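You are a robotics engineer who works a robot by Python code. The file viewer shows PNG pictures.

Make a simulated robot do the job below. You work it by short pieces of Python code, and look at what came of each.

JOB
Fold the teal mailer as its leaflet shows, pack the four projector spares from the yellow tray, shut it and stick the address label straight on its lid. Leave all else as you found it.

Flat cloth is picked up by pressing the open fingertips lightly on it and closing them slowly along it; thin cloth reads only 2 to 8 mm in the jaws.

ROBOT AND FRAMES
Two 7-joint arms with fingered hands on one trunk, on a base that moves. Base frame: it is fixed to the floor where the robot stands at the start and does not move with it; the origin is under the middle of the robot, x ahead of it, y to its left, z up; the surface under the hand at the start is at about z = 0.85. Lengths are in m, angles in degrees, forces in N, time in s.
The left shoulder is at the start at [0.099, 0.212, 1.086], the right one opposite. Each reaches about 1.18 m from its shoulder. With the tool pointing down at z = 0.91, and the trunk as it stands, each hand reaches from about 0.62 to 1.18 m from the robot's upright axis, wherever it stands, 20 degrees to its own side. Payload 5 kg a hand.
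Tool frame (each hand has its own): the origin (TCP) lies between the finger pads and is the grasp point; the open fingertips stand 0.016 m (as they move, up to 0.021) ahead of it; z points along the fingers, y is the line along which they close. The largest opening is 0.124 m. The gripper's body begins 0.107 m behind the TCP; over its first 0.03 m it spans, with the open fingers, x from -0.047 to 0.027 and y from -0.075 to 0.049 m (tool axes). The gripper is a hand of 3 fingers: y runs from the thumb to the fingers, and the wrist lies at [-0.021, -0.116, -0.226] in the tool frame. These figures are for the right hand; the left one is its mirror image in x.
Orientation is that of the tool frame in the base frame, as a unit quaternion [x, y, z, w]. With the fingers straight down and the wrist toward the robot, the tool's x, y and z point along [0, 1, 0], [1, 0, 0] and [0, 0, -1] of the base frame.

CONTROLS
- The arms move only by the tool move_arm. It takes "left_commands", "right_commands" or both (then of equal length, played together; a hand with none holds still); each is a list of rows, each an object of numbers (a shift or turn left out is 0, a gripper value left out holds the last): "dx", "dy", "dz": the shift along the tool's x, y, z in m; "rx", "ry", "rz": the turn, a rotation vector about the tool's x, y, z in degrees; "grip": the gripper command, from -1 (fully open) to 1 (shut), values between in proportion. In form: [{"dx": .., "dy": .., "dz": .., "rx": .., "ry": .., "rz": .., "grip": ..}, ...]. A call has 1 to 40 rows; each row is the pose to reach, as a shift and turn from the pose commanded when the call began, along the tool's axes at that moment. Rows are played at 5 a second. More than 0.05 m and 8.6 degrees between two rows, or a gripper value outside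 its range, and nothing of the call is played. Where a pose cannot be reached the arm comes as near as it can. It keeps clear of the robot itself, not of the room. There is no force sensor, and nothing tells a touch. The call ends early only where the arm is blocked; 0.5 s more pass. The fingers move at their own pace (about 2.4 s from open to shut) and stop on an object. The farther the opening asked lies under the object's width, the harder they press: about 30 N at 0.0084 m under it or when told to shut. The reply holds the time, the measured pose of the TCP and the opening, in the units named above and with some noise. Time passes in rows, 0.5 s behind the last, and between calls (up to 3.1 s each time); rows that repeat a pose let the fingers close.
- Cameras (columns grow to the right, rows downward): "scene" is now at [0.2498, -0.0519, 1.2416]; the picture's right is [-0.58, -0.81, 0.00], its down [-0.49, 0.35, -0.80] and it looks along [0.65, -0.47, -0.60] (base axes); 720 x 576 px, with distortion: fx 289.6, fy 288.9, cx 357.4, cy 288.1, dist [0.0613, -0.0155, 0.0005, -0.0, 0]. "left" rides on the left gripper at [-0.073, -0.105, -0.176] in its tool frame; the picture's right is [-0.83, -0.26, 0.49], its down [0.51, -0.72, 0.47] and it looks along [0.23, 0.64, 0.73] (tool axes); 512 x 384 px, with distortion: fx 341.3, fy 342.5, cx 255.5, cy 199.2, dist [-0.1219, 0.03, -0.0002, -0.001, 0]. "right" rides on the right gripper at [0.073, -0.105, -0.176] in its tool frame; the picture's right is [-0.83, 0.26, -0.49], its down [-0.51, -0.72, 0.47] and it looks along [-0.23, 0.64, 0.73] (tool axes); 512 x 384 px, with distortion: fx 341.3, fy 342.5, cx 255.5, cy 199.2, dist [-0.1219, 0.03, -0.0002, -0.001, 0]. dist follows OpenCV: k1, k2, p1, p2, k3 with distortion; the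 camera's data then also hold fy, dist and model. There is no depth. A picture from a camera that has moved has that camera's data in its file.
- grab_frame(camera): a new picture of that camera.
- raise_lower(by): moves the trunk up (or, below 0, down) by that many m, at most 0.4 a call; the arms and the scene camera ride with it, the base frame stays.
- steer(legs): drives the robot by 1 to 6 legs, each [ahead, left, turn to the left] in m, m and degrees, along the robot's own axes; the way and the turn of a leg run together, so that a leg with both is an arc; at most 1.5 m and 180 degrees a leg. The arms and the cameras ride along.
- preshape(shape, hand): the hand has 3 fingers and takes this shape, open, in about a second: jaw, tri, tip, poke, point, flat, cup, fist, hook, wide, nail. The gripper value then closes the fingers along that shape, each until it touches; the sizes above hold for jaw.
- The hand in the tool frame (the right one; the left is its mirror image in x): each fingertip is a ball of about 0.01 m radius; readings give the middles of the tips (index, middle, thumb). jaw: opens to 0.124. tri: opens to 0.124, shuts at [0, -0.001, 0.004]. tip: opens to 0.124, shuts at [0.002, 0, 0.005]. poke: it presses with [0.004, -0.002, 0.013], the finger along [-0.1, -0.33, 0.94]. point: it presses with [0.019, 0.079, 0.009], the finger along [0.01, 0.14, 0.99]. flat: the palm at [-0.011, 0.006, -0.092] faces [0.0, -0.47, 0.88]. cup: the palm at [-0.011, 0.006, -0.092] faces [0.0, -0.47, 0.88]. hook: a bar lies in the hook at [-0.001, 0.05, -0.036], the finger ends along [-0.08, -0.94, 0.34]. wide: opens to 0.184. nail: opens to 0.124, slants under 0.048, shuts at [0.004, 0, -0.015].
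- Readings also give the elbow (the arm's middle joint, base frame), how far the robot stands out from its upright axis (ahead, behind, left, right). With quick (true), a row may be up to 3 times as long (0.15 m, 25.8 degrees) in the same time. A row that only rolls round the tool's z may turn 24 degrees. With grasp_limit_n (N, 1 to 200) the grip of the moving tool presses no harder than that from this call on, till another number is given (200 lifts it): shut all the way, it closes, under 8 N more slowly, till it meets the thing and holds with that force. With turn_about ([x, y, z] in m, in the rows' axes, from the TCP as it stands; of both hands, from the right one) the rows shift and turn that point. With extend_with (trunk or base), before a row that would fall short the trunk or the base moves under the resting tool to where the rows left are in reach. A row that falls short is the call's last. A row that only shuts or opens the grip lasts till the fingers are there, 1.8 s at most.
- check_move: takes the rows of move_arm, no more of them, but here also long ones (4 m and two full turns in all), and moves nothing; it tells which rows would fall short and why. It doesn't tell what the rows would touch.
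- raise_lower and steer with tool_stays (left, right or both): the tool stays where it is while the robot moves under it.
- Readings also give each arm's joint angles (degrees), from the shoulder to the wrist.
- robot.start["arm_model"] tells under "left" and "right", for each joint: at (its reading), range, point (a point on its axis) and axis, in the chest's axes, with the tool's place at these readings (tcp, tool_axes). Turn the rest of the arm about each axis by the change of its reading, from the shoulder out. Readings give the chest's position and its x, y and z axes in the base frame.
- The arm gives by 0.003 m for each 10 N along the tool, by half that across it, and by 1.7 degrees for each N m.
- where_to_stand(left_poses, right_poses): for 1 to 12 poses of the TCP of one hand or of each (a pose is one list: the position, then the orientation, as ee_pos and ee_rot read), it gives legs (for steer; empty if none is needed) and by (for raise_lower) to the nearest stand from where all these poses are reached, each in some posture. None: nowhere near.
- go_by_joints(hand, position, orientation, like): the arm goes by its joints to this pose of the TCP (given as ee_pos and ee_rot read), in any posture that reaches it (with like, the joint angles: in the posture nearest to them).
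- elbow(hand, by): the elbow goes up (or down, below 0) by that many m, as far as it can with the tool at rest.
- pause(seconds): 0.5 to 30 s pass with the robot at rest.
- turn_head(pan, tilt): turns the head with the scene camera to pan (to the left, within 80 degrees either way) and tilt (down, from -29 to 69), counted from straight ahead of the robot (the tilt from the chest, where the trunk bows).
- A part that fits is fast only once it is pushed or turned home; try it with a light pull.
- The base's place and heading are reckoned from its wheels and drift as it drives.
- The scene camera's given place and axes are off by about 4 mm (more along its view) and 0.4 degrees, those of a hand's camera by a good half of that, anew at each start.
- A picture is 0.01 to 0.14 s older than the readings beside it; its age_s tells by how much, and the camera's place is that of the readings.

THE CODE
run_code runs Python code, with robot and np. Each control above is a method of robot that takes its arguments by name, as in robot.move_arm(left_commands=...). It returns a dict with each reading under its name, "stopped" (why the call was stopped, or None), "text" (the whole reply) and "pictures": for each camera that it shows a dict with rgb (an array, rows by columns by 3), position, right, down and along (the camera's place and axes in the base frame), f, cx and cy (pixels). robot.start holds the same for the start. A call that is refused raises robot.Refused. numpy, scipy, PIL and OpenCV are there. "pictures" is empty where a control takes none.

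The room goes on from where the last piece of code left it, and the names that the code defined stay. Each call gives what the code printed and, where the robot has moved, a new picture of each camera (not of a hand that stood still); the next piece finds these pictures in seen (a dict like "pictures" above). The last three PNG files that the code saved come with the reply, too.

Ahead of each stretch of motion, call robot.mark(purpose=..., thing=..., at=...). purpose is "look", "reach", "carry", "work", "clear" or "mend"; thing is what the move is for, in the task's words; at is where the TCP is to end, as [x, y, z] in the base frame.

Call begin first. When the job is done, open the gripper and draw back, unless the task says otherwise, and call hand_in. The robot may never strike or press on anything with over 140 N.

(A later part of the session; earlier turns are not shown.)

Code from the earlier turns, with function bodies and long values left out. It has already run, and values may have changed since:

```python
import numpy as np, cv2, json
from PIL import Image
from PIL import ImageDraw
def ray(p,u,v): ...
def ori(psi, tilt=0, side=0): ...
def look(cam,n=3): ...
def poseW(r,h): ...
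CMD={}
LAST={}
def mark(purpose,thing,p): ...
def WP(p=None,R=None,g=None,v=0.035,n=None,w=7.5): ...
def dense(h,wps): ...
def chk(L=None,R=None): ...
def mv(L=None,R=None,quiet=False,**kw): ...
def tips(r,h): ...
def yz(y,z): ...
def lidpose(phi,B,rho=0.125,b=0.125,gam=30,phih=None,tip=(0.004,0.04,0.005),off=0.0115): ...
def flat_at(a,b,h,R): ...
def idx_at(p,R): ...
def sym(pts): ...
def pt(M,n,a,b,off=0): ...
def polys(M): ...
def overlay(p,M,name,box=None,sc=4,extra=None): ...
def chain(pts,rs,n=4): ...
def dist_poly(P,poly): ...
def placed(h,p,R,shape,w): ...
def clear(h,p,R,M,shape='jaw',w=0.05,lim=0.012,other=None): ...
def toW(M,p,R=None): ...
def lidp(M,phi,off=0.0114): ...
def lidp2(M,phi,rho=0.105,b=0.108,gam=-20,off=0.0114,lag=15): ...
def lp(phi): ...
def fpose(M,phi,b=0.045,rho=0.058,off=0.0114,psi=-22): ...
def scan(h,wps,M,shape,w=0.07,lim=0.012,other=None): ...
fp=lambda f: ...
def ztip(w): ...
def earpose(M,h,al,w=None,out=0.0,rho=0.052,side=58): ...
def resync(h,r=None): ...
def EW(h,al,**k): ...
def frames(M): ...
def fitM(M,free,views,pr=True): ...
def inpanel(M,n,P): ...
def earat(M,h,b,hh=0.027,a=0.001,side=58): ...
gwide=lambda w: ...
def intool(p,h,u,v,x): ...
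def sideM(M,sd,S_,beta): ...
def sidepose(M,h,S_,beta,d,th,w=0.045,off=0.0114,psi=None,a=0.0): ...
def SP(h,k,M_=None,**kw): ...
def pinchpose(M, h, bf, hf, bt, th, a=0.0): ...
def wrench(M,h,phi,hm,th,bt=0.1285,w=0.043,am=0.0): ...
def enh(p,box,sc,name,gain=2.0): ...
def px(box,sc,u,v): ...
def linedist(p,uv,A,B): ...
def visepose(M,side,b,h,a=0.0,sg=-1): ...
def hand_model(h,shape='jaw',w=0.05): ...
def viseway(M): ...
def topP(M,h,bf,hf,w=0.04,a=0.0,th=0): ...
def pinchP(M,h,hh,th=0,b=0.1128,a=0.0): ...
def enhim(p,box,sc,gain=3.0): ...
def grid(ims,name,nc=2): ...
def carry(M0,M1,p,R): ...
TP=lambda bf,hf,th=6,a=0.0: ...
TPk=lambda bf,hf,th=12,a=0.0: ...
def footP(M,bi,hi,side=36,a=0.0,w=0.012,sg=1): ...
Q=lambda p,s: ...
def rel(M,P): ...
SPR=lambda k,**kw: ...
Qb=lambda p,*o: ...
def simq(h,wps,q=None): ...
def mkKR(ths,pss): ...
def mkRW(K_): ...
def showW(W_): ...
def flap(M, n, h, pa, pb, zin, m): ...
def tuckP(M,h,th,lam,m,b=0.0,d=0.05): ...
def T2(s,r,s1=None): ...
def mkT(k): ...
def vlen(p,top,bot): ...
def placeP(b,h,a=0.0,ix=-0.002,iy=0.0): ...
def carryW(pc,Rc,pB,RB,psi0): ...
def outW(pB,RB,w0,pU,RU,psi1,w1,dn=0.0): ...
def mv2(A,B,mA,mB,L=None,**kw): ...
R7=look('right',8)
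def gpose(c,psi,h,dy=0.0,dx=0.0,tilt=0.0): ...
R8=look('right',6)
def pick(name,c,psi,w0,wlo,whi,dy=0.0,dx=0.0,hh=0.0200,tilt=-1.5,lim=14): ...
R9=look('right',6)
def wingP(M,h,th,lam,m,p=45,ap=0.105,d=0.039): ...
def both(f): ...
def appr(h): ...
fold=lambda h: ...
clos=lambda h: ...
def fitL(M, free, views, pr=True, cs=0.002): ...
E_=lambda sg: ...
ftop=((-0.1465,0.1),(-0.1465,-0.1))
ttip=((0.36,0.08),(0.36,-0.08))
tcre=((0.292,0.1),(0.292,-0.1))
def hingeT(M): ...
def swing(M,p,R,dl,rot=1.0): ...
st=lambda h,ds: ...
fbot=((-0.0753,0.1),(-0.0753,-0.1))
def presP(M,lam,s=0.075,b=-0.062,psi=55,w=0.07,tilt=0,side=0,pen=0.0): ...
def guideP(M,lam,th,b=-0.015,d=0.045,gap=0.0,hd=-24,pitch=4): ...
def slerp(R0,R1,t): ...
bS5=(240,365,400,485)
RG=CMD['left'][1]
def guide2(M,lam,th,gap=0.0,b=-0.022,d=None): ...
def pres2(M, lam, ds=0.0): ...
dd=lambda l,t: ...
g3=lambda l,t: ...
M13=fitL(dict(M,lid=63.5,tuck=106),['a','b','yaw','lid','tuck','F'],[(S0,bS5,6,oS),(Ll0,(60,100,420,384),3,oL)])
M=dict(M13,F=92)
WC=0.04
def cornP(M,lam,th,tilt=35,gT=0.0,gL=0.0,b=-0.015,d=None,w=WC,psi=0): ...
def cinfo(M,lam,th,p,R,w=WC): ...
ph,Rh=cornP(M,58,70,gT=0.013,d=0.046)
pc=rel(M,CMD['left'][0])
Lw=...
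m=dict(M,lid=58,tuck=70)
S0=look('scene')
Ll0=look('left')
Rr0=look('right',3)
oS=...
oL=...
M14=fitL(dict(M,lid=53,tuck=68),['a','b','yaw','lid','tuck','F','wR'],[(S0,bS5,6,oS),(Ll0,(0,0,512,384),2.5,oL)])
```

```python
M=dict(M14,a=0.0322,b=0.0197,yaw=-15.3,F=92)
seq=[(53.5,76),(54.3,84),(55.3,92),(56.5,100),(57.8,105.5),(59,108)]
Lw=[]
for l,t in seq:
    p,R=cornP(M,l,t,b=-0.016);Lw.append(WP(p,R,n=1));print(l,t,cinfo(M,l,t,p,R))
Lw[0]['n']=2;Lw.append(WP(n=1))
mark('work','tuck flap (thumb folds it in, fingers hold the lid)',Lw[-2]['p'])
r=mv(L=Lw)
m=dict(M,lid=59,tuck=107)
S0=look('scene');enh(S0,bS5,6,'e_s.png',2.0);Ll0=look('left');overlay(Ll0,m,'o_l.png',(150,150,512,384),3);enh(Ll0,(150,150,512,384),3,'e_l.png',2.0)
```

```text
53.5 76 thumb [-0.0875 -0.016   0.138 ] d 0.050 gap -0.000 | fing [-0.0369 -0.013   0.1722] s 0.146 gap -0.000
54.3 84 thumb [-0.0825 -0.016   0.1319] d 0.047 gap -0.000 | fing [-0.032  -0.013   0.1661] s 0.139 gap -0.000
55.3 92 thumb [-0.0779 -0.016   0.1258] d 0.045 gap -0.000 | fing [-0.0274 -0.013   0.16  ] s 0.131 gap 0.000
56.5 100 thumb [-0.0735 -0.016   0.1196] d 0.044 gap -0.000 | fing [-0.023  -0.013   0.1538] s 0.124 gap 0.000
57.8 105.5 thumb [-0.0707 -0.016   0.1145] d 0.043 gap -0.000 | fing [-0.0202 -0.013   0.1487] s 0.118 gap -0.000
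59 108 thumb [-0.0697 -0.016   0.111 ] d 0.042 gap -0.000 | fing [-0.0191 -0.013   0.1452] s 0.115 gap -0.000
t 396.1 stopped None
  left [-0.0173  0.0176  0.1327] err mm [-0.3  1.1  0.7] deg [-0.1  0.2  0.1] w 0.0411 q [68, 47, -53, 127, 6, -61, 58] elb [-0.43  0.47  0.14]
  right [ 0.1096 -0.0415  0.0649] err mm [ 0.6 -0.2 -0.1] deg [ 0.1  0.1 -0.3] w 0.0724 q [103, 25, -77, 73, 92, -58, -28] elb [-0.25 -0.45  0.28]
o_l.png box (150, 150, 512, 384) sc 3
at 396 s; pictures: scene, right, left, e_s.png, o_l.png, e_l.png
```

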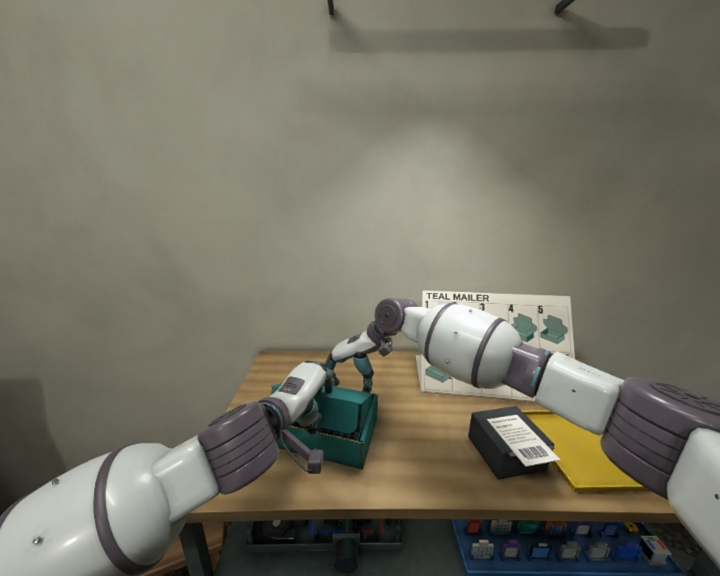

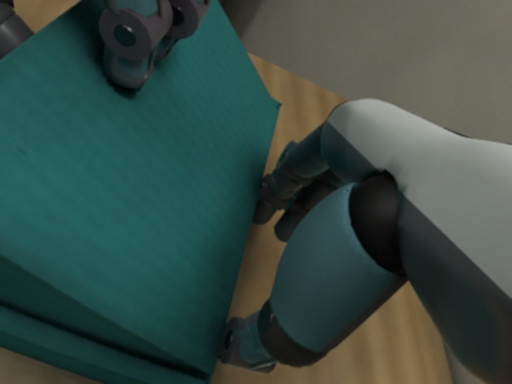

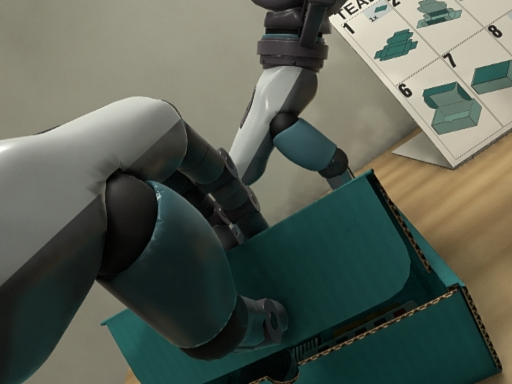

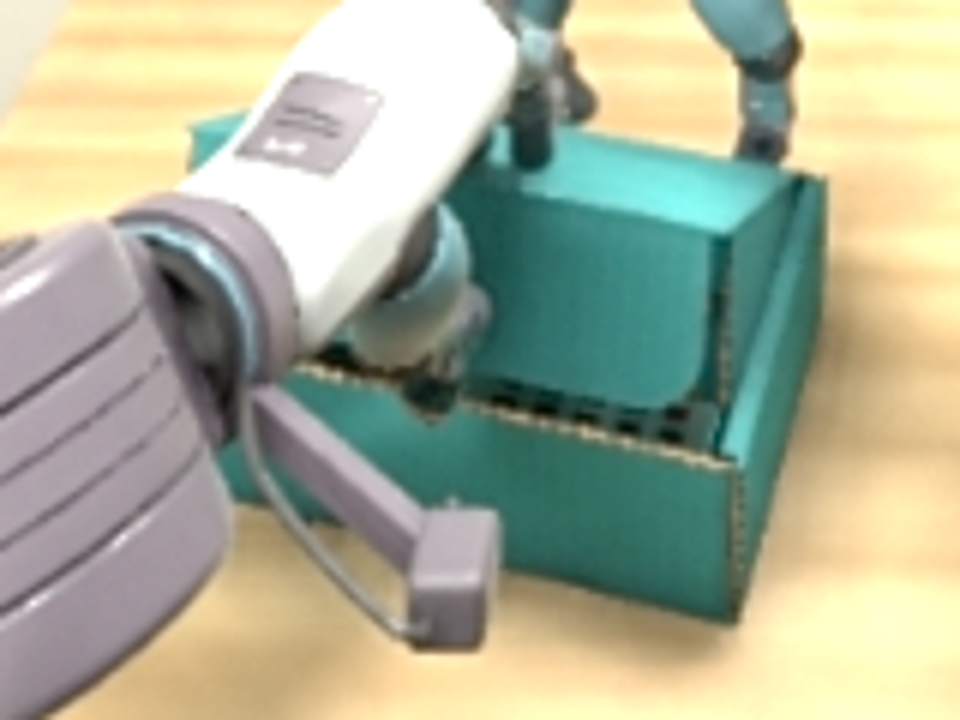

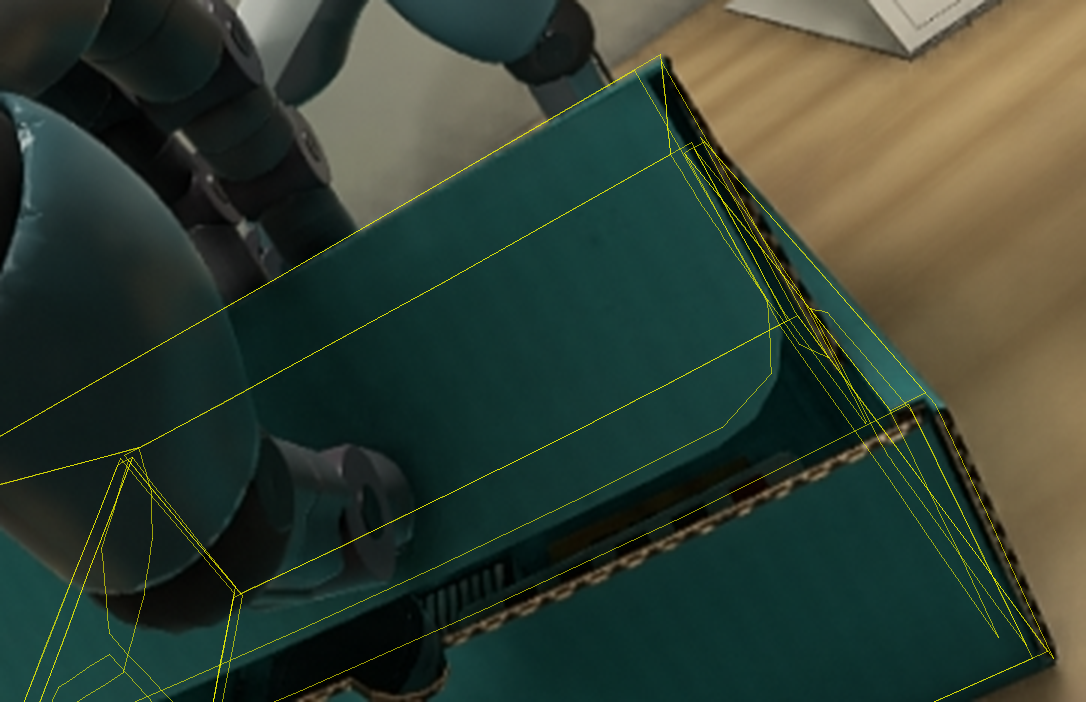

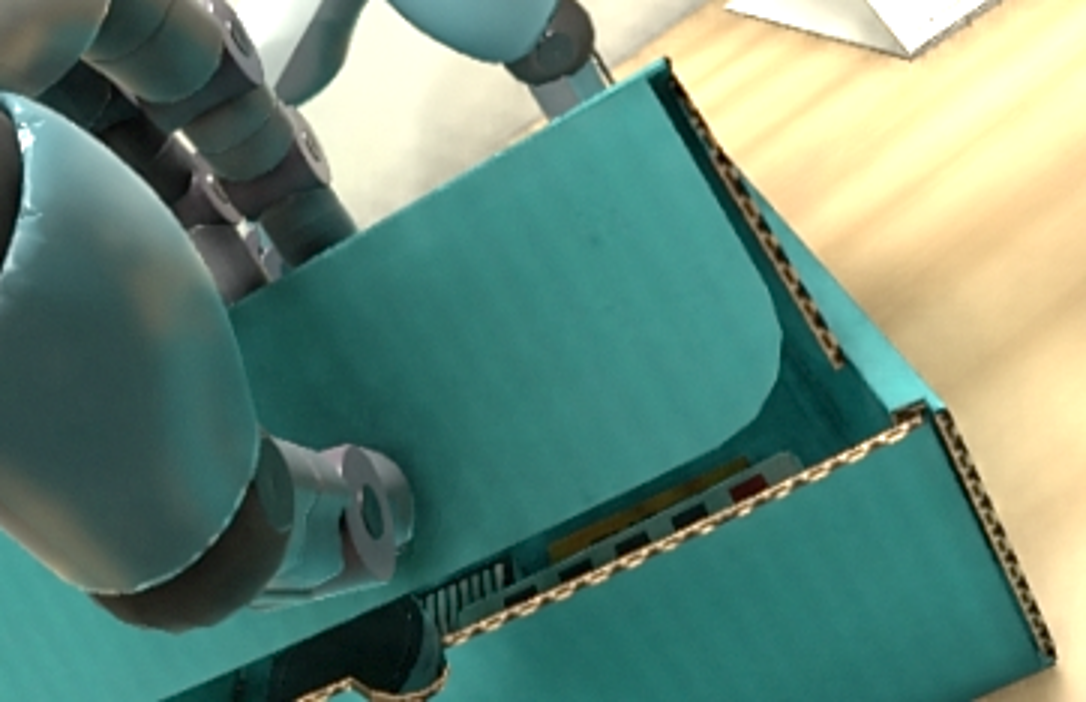

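```python
oS=[('F',-0.1465,-0.113,727,466),('F',*ftop,530,419),('F',*ftop,330,374),('F',*fbot,520,575),('F',*fbot,715,621),('tuck',*ttip,490,378),('tuck',*ttip,630,406),('lid',0.292,-0.1056,725,235),('lid',0.292,0.1056,188,127),('K',0.1485,-0.113,815,175)]
oL=[('F',-0.1465,-0.113,921,415),('F',*ftop,460,635),('F',*ftop,880,440),('F',-0.0753,-0.113,1050,661),('F',*fbot,975,698),('tuck',*ttip,170,697),('tuck',*ttip,710,449),('tuck',*tcre,250,294,-0.0014),('tuck',*tcre,630,75,-0.0014),('lid',0.292,-0.1056,667,60),('wR',0.2639,-0.169,842,365),('tuck',0.355,-0.094,779,380,-0.0014),('tuck',0.36,-0.081,740,433,-0.0014)]
M15=fitL(dict(M,lid=59,tuck=107),['a','b','yaw','lid','tuck','F','wR'],[(S0,bS5,6,oS),(Ll0,(150,150,512,384),3,oL)])
print(cinfo(M15,M15['lid'],M15['tuck'],*poseW(LAST,'left')));print('right',rel(M15,tips(LAST,'right')))
print(rel(M15,pt(M15,'tuck',0.36,0)),rel(M15,pt(M15,'F',-0.1465,0)))
```

```text
{'a': 0.0293, 'b': 0.0192, 'yaw': -15.5, 'lid': 58.6, 'tuck': 106.1, 'F': 91.8, 'wR': 89.9} cam mm [ 0.3  0.  -1.5 -0.3 -0.  -0.5] res [ 0.5 -0.1 -0.1 -0.2  0.2 -0.2  0.6  0.2  0.3 -0.4 -1.3  0.4 -0.1  0.3  1.  -0.1 -0.2  0.8 -1.8  1.8  0.2  0.5  0.9 -0.7 -0.5  0.8 -2.3 -0.5 -1.5
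  1.8  0.7 -2.2  1.4]
thumb [-0.0676 -0.0141  0.1117] d 0.043 gap -0.003 | fing [-0.017  -0.0108  0.1457] s 0.114 gap 0.001
right [[ 0.0891  0.0087  0.0589]
 [ 0.1125  0.0054  0.0598]
 [ 0.0888 -0.0833  0.0611]]
[-0.0664  0.      0.0851] [-0.0717 -0.      0.0739]
at 396 s; pictures: none, as the robot has not moved
```

```python
seq=[(60.5,109),(62.5,109.3),(64.5,108.7),(66.5,107.5),(68.5,106)]
Lw=[]
for l,t in seq:
    p,R=cornP(M,l,t,b=-0.016);Lw.append(WP(p,R,n=1));print(l,t,cinfo(M,l,t,p,R))
mark('work','mailer lid (lower it with the tuck going in)',Lw[-1]['p'])
r=mv(L=Lw)
m=dict(M15,lid=68,tuck=104)
S0=look('scene');enh(S0,bS5,6,'e_s.png',2.0);Ll0=look('left');overlay(Ll0,m,'o_l.png',(150,150,512,384),3);enh(Ll0,(150,150,512,384),3,'e_l.png',2.0)
```

```text
60.5 109 thumb [-0.0697 -0.016   0.1075] d 0.042 gap -0.000 | fing [-0.0192 -0.013   0.1417] s 0.114 gap 0.000
62.5 109.3 thumb [-0.0704 -0.016   0.1034] d 0.041 gap -0.000 | fing [-0.0198 -0.013   0.1376] s 0.112 gap -0.000
64.5 108.7 thumb [-0.0715 -0.016   0.0997] d 0.040 gap -0.000 | fing [-0.021  -0.013   0.1338] s 0.111 gap -0.000
66.5 107.5 thumb [-0.073  -0.016   0.0961] d 0.038 gap -0.000 | fing [-0.0224 -0.013   0.1303] s 0.110 gap 0.000
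68.5 106 thumb [-0.0744 -0.016   0.0925] d 0.037 gap -0.000 | fing [-0.0239 -0.013   0.1267] s 0.110 gap -0.000
t 397.6 stopped None
  left [-0.023   0.0164  0.1139] err mm [-1.4 -1.4  0.3] deg [-0.1  0.  -0. ] w 0.0402 q [67, 47, -54, 127, 3, -60, 60] elb [-0.44  0.48  0.14]
  right [ 0.1091 -0.0416  0.0647] err mm [ 0.1 -0.3 -0.3] deg [ 0.1 -0.  -0. ] w 0.0667 q [103, 25, -77, 72, 92, -58, -28] elb [-0.25 -0.45  0.28]
o_l.png box (150, 150, 512, 384) sc 3
at 398 s; pictures: scene, right, left, e_s.png, o_l.png, e_l.png
```

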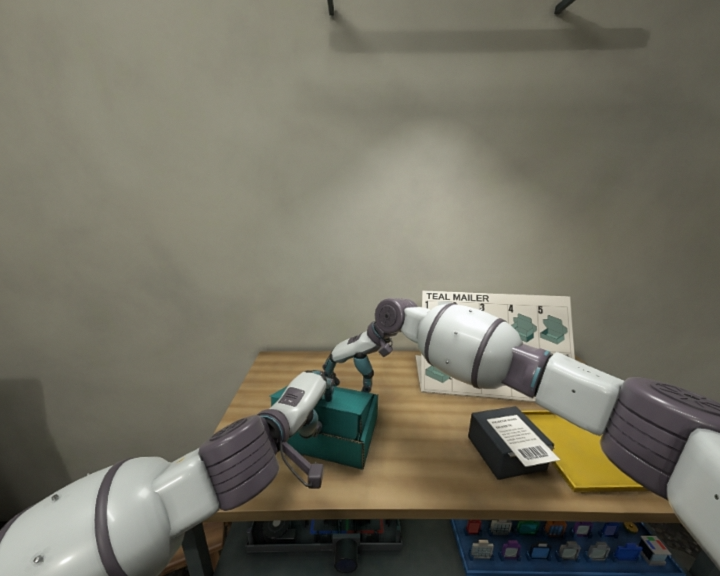

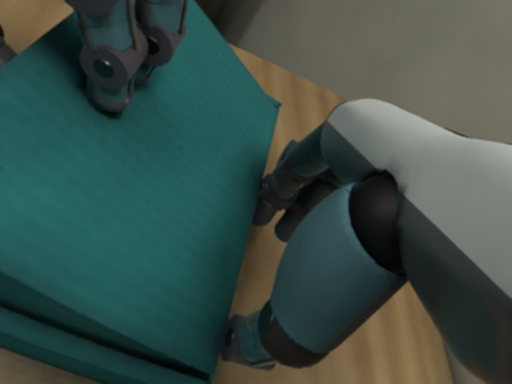

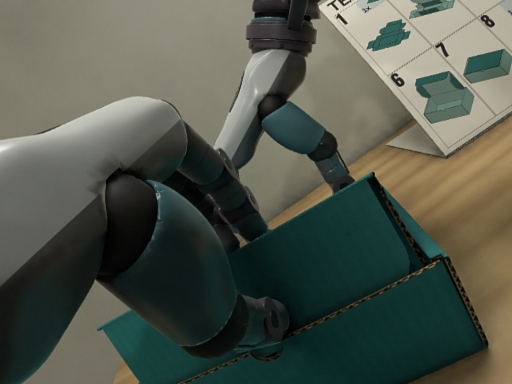

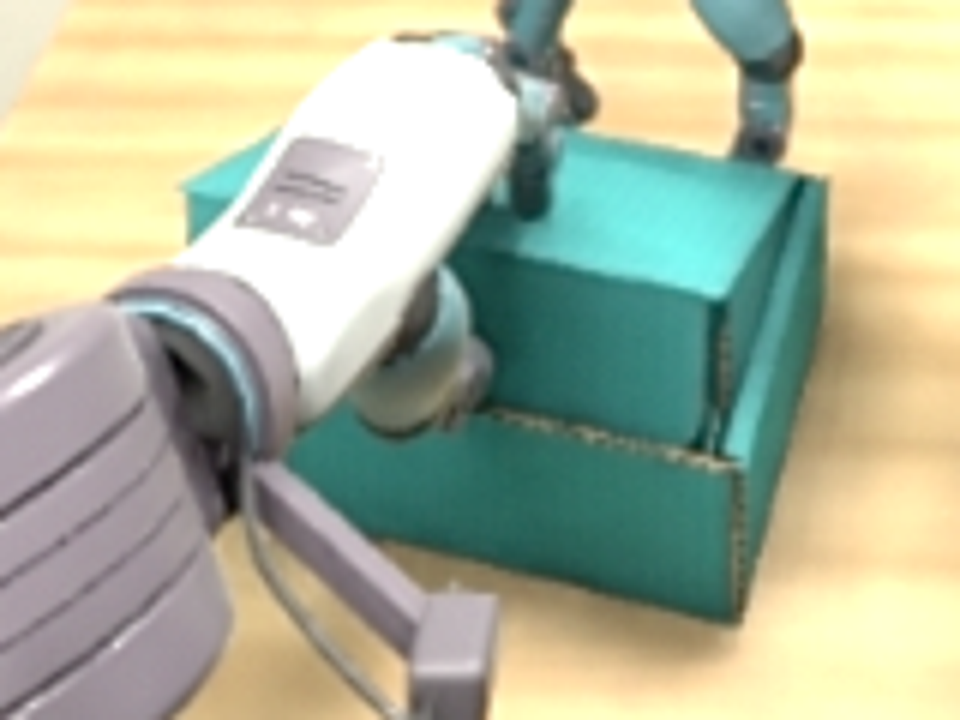

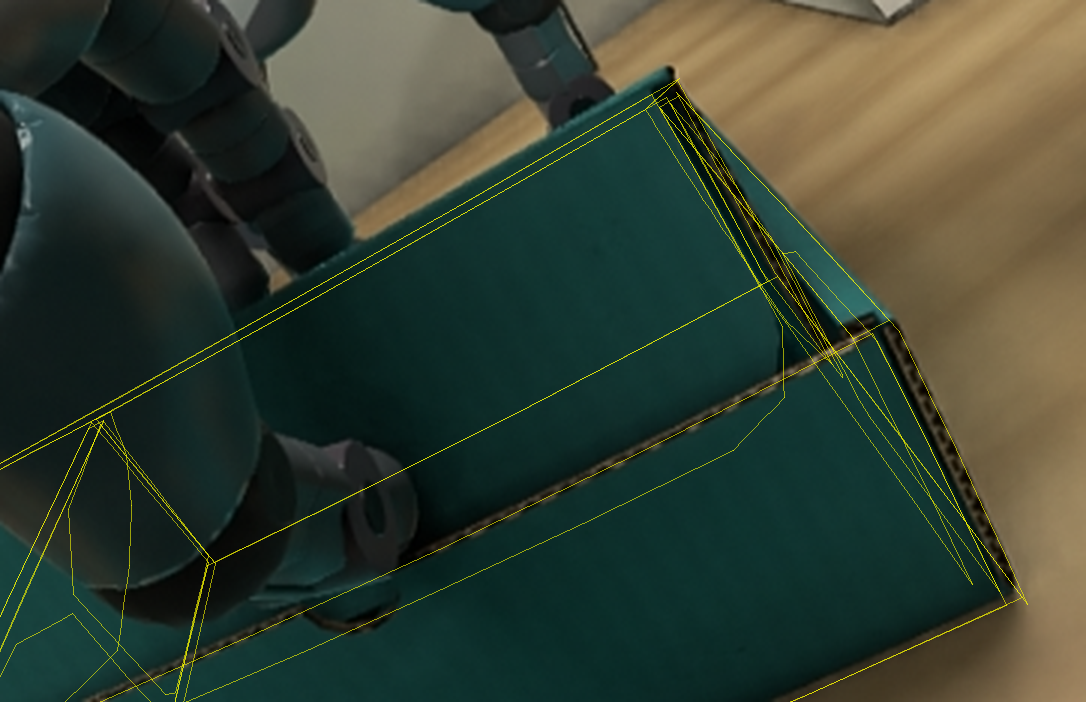

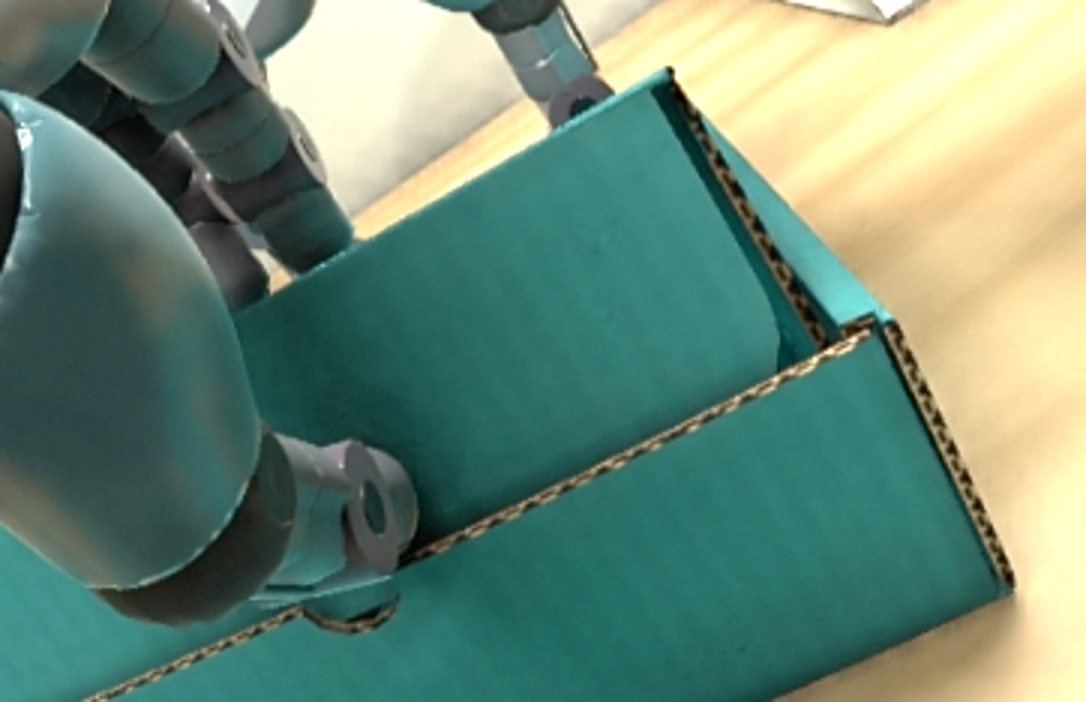

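```python
def lidP(M,lam,s,tilt,w,b=-0.013,gL=0.0):
    R=toW(M,[0,0,0],ori(0,tilt,0))[1]
    return pt(dict(M,lid=lam),'lid',0.1485+s,b,-(0.0114+gL))-R@[0.003,w/2+0.010,0.005],R
seq=[(70.5,29,0.044),(73.5,23,0.048),(77,19,0.052),(81,18,0.052),(85,18,0.052),(88,18,0.052),(90,18,0.052),(91.3,18,0.052)]
Lw=[]
for l,ti,w in seq:
    s=0.110-0.0114*np.radians((l-68.5)+(35-ti));p,R=lidP(M,l,s,ti,w);Lw.append(WP(p,R,g=gwide(w),n=1))
    print(l,rel(M15,p),clear('left',p,R,dict(M15,lid=l,tuck=180-l-3),'jaw',w,0.012,placed('right',*CMD['right'],'jaw',0.07)))
Lw.append(WP(n=1))
mark('work','mailer lid (press it shut)',Lw[-2]['p'])
r=mv(L=Lw)
m=dict(M15,lid=90,tuck=88,F=90)
S0=look('scene');enh(S0,bS5,6,'e_s.png',2.0);Ll0=look('left');overlay(Ll0,m,'o_l.png',(100,100,512,384),3);Rr0=look('right');overlay(Rr0,m,'o_r.png',(0,0,512,384),2)
```

```text
70.5 [-0.0521 -0.0149  0.1117] [('index', 'lid', 1), ('middle', 'lid', 1), ('thumb', 'F', 8), ('thumb', 'tuck', 4)]
73.5 [-0.0555 -0.0149  0.1084] [('index', 'lid', 1), ('middle', 'lid', 1), ('thumb', 'F', 11), ('thumb', 'tuck', 9)]
77 [-0.0588 -0.015   0.1037] [('index', 'lid', 1), ('middle', 'lid', 1)]
81 [-0.0601 -0.015   0.0971] [('index', 'lid', 0), ('middle', 'lid', 0), ('thumb', 'F', 12)]
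85 [-0.061  -0.015   0.0899] [('index', 'lid', 0), ('middle', 'lid', 0), ('thumb', 'F', 11)]
88 [-0.0613 -0.015   0.0845] [('index', 'lid', 0), ('middle', 'lid', 0), ('thumb', 'F', 11)]
90 [-0.0614 -0.015   0.0809] [('index', 'lid', 0), ('middle', 'lid', 0), ('thumb', 'F', 11)]
91.3 [-0.0614 -0.015   0.0786] [('index', 'lid', 0), ('middle', 'lid', 0), ('thumb', 'F', 11)]
t 399.7 stopped None
  left [-0.035   0.023   0.0795] err mm [-1.1  1.8  0.9] deg [-0.1 -0.2 -0.1] w 0.0527 q [73, 46, -56, 124, 22, -69, 53] elb [-0.41  0.47  0.16]
  right [ 0.1089 -0.0414  0.0647] err mm [-0.1 -0.  -0.3] deg [ 0.1 -0.  -0. ] w 0.0673 q [103, 25, -77, 73, 92, -58, -28] elb [-0.25 -0.45  0.28]
o_l.png box (100, 100, 512, 384) sc 3
o_r.png box (0, 0, 512, 384) sc 2
at 400 s; pictures: scene, left, e_s.png, o_l.png, o_r.png
```

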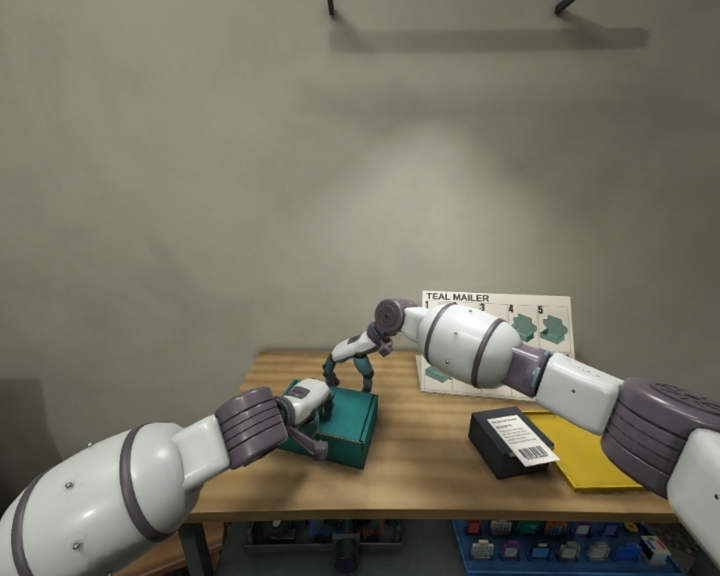

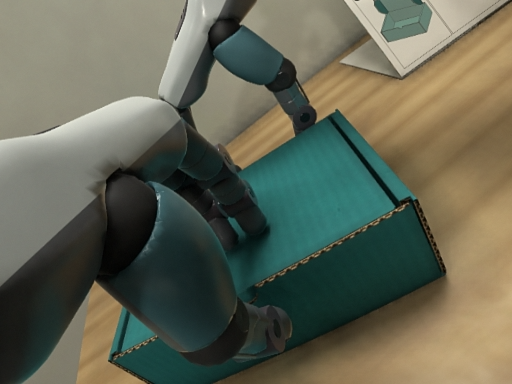

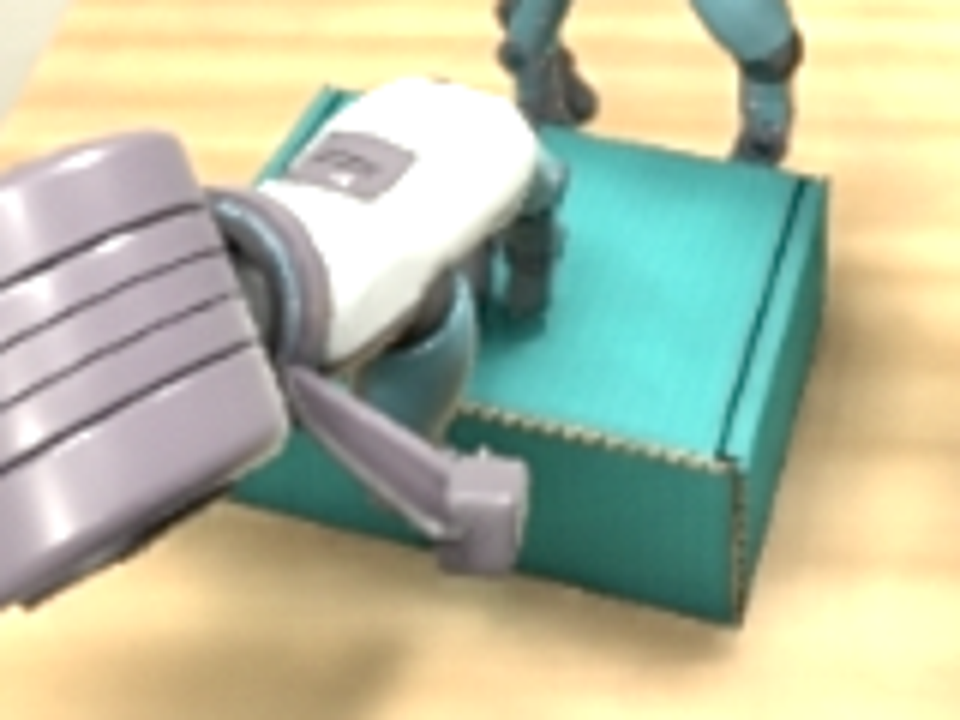

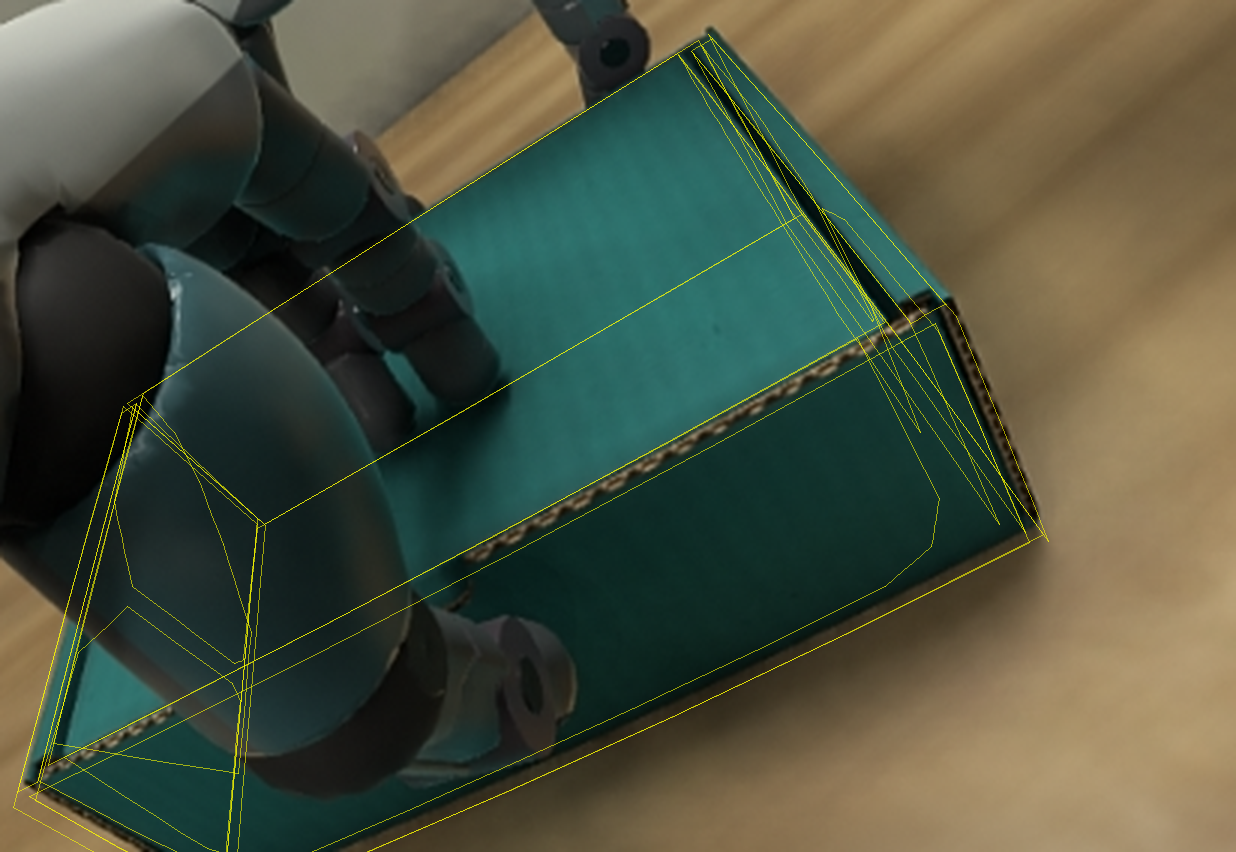

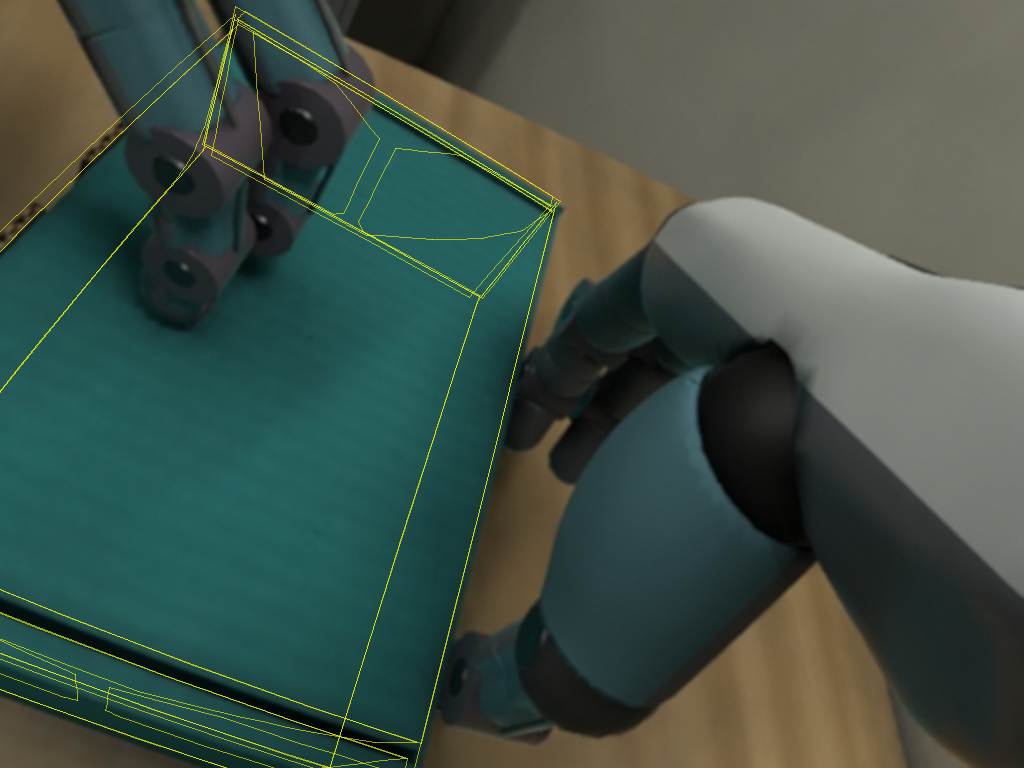

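```python
Image.fromarray(R8['rgb']).resize((1280,960),Image.LANCZOS).save('a1.png');Image.fromarray(R9['rgb']).resize((1280,960),Image.LANCZOS).save('a2.png');Image.fromarray(R7['rgb']).resize((1280,960),Image.LANCZOS).save('a3.png')
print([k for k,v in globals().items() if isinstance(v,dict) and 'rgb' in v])
```

```text
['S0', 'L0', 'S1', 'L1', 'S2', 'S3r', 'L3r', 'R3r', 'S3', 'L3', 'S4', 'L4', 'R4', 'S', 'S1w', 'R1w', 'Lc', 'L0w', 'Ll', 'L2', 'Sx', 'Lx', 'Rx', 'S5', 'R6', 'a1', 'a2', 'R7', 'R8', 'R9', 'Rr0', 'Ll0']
at 400 s; pictures: a1.png, a2.png, a3.png
```

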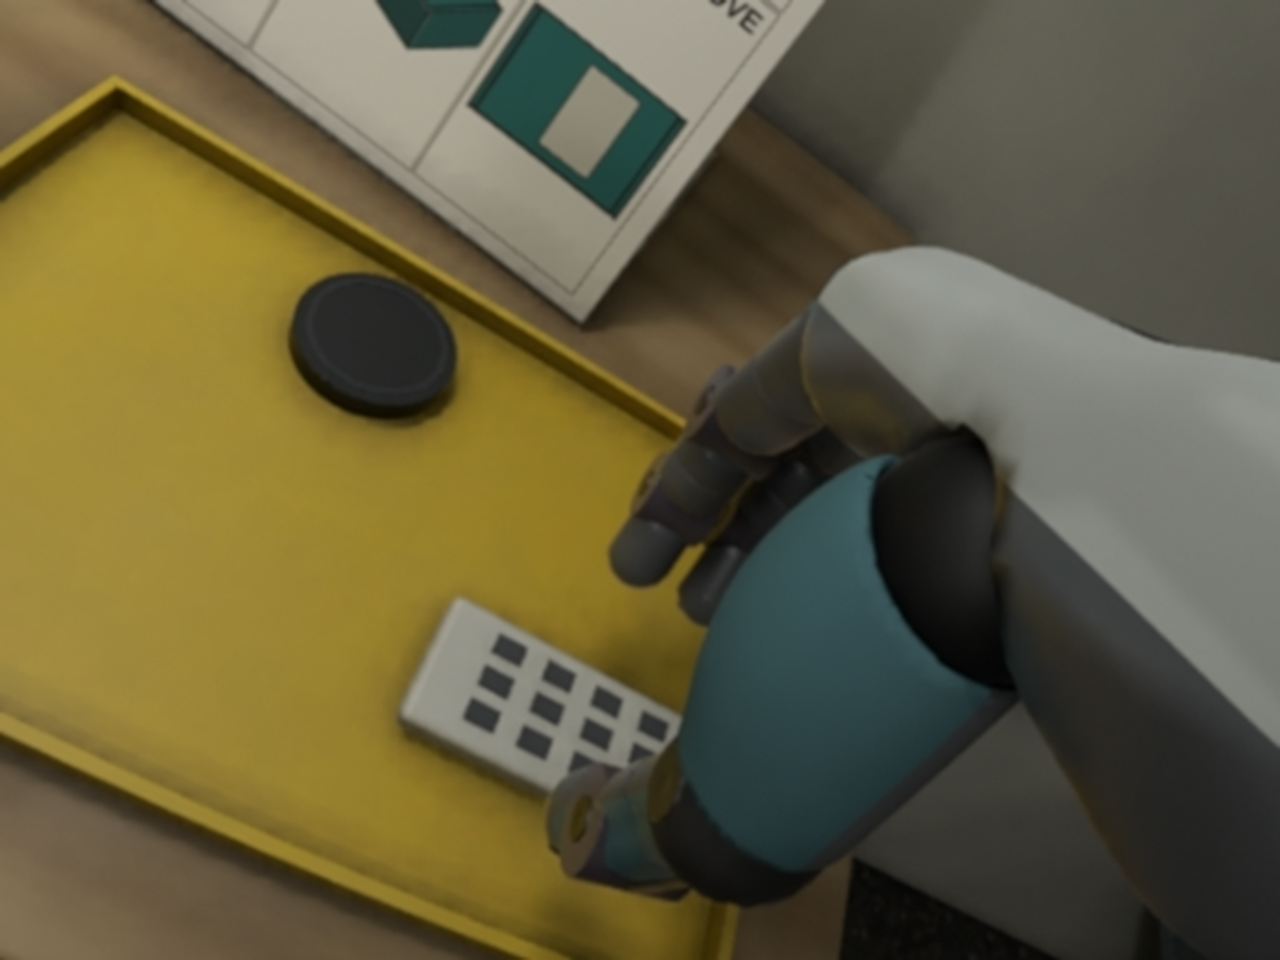

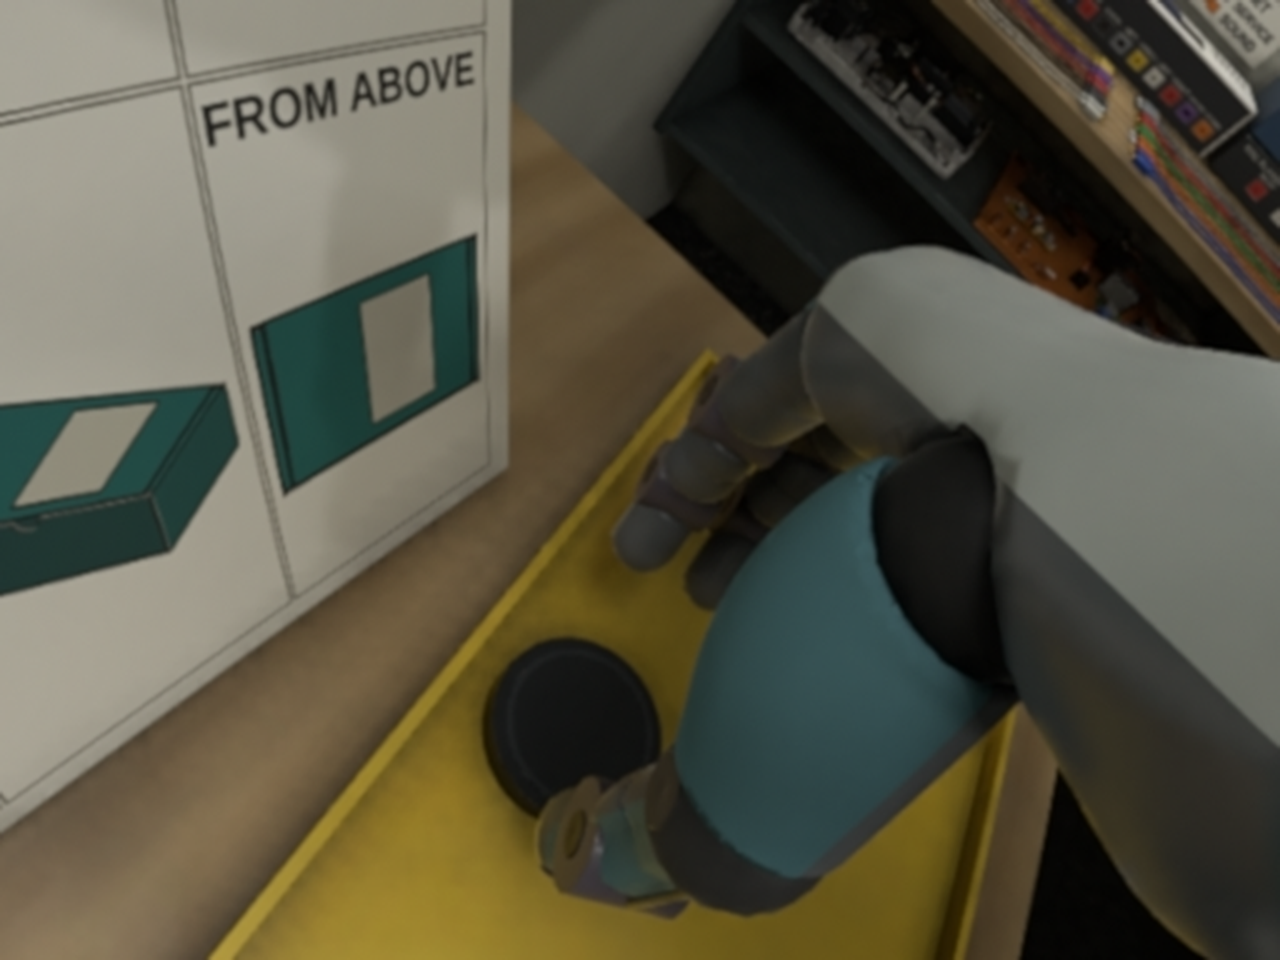

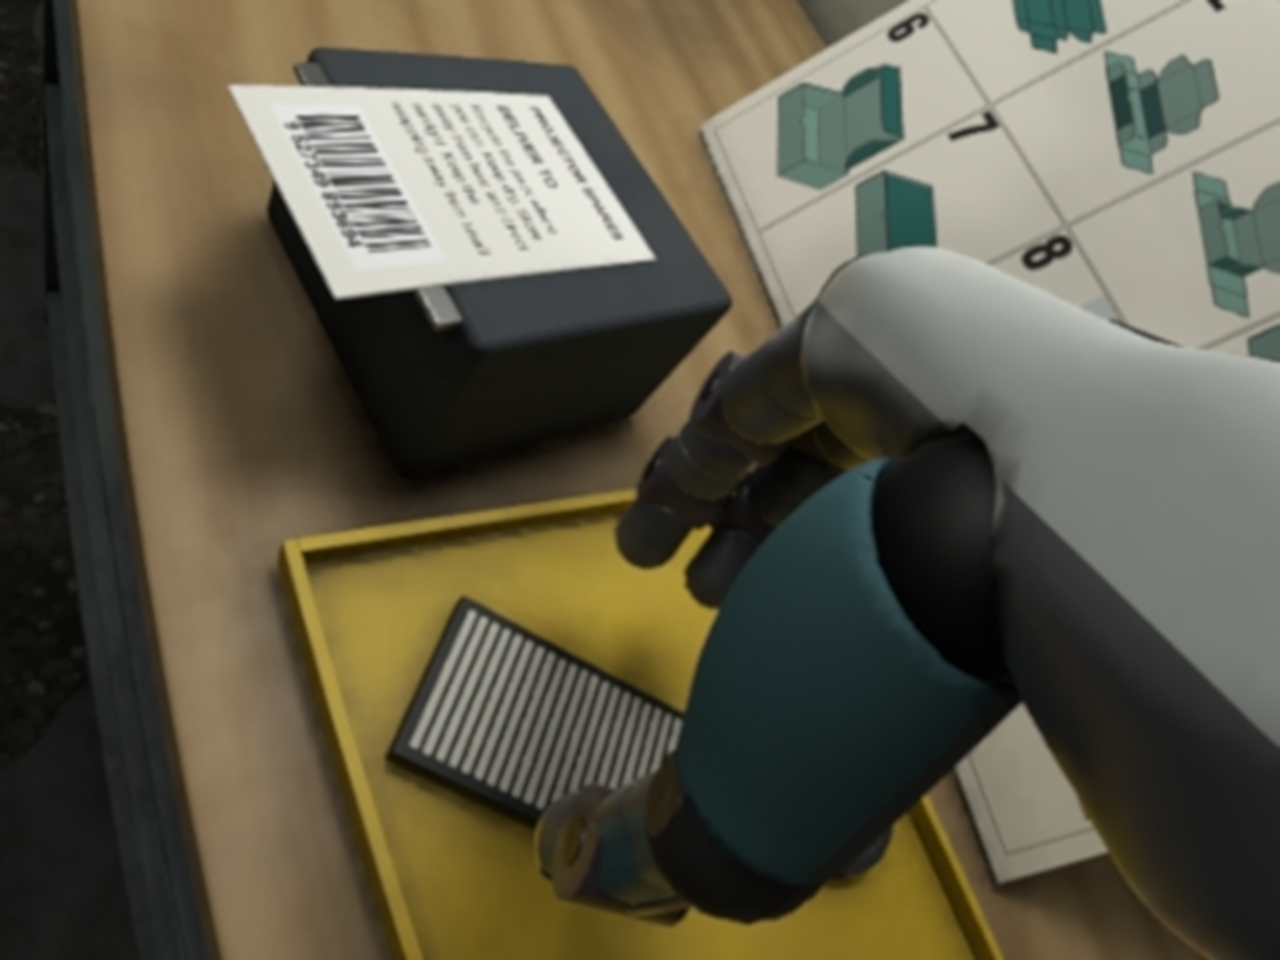

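```python
import cv2
def und(p,uv):
    o=[]
    for u,v in uv:
        d=ray(p,u/2.5-.5,v/2.5-.5);o.append([d@p['right']/(d@p['along']),d@p['down']/(d@p['along'])])
    return np.array(o,np.float32)
bx=np.array([[0.0765,0.118],[0.0765,-0.118],[-0.0765,-0.118],[-0.0765,0.118]],np.float32)
for p,B,Lb in ((R9,[(251,329),(477,235),(477,380),(285,495)],[(360,303),(428,274),(435,388),(374,424)]),(R8,[(537,3),(686,122),(615,218),(469,103)],[(592,65),(639,104),(585,178),(540,142)])):
    H=cv2.getPerspectiveTransform(und(p,B),bx);q=cv2.perspectiveTransform(und(p,Lb)[None],H)[0];print(q.round(4),q.mean(0).round(4))
for n in ['S0','L0','S1','L1','S2','S3r','L3r','R3r','S3','L3','S4','L4','R4','S','S1w','R1w','Lc','L0w','Ll','L2','Sx','Lx','Rx','S5','R6']:
    print(n,globals()[n]['rgb'].shape,end='; ')
names=['L0','L1','L3r','R3r','L4','R4','R1w','Lc','Ll','L2','Lx','Rx','R6']
W_=Image.new('RGB',(4*384,4*288))
for i,n in enumerate(names):
    im=Image.fromarray(globals()[n]['rgb']).resize((384,288));ImageDraw.Draw(im).text((4,4),n,fill=(255,0,0));W_.paste(im,((i%4)*384,(i//4)*288))
W_.save('a1.png')
```

```text
[[ 0.0599  0.0197]
 [ 0.0593 -0.0559]
 [-0.0578 -0.0588]
 [-0.0586  0.018 ]] [ 0.0007 -0.0193]
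[[ 0.0583  0.0181]
 [ 0.0569 -0.0576]
 [-0.06   -0.0572]
 [-0.0596  0.0157]] [-0.0011 -0.0203]
S0 (576, 720, 3); L0 (384, 512, 3); S1 (576, 720, 3); L1 (384, 512, 3); S2 (576, 720, 3); S3r (576, 720, 3); L3r (384, 512, 3); R3r (384, 512, 3); S3 (576, 720, 3); L3 (384, 512, 3); S4 (576, 720, 3); L4 (384, 512, 3); R4 (384, 512, 3); S (576, 720, 3); S1w (576, 720, 3); R1w (384, 512, 3); Lc (384, 512, 3); L0w (384, 512, 3); Ll (384, 512, 3); L2 (384, 512, 3); Sx (576, 720, 3); Lx (384, 512, 3); Rx (384, 512, 3); S5 (576, 720, 3); R6 (384, 512, 3);
at 400 s; pictures: a1.png
```

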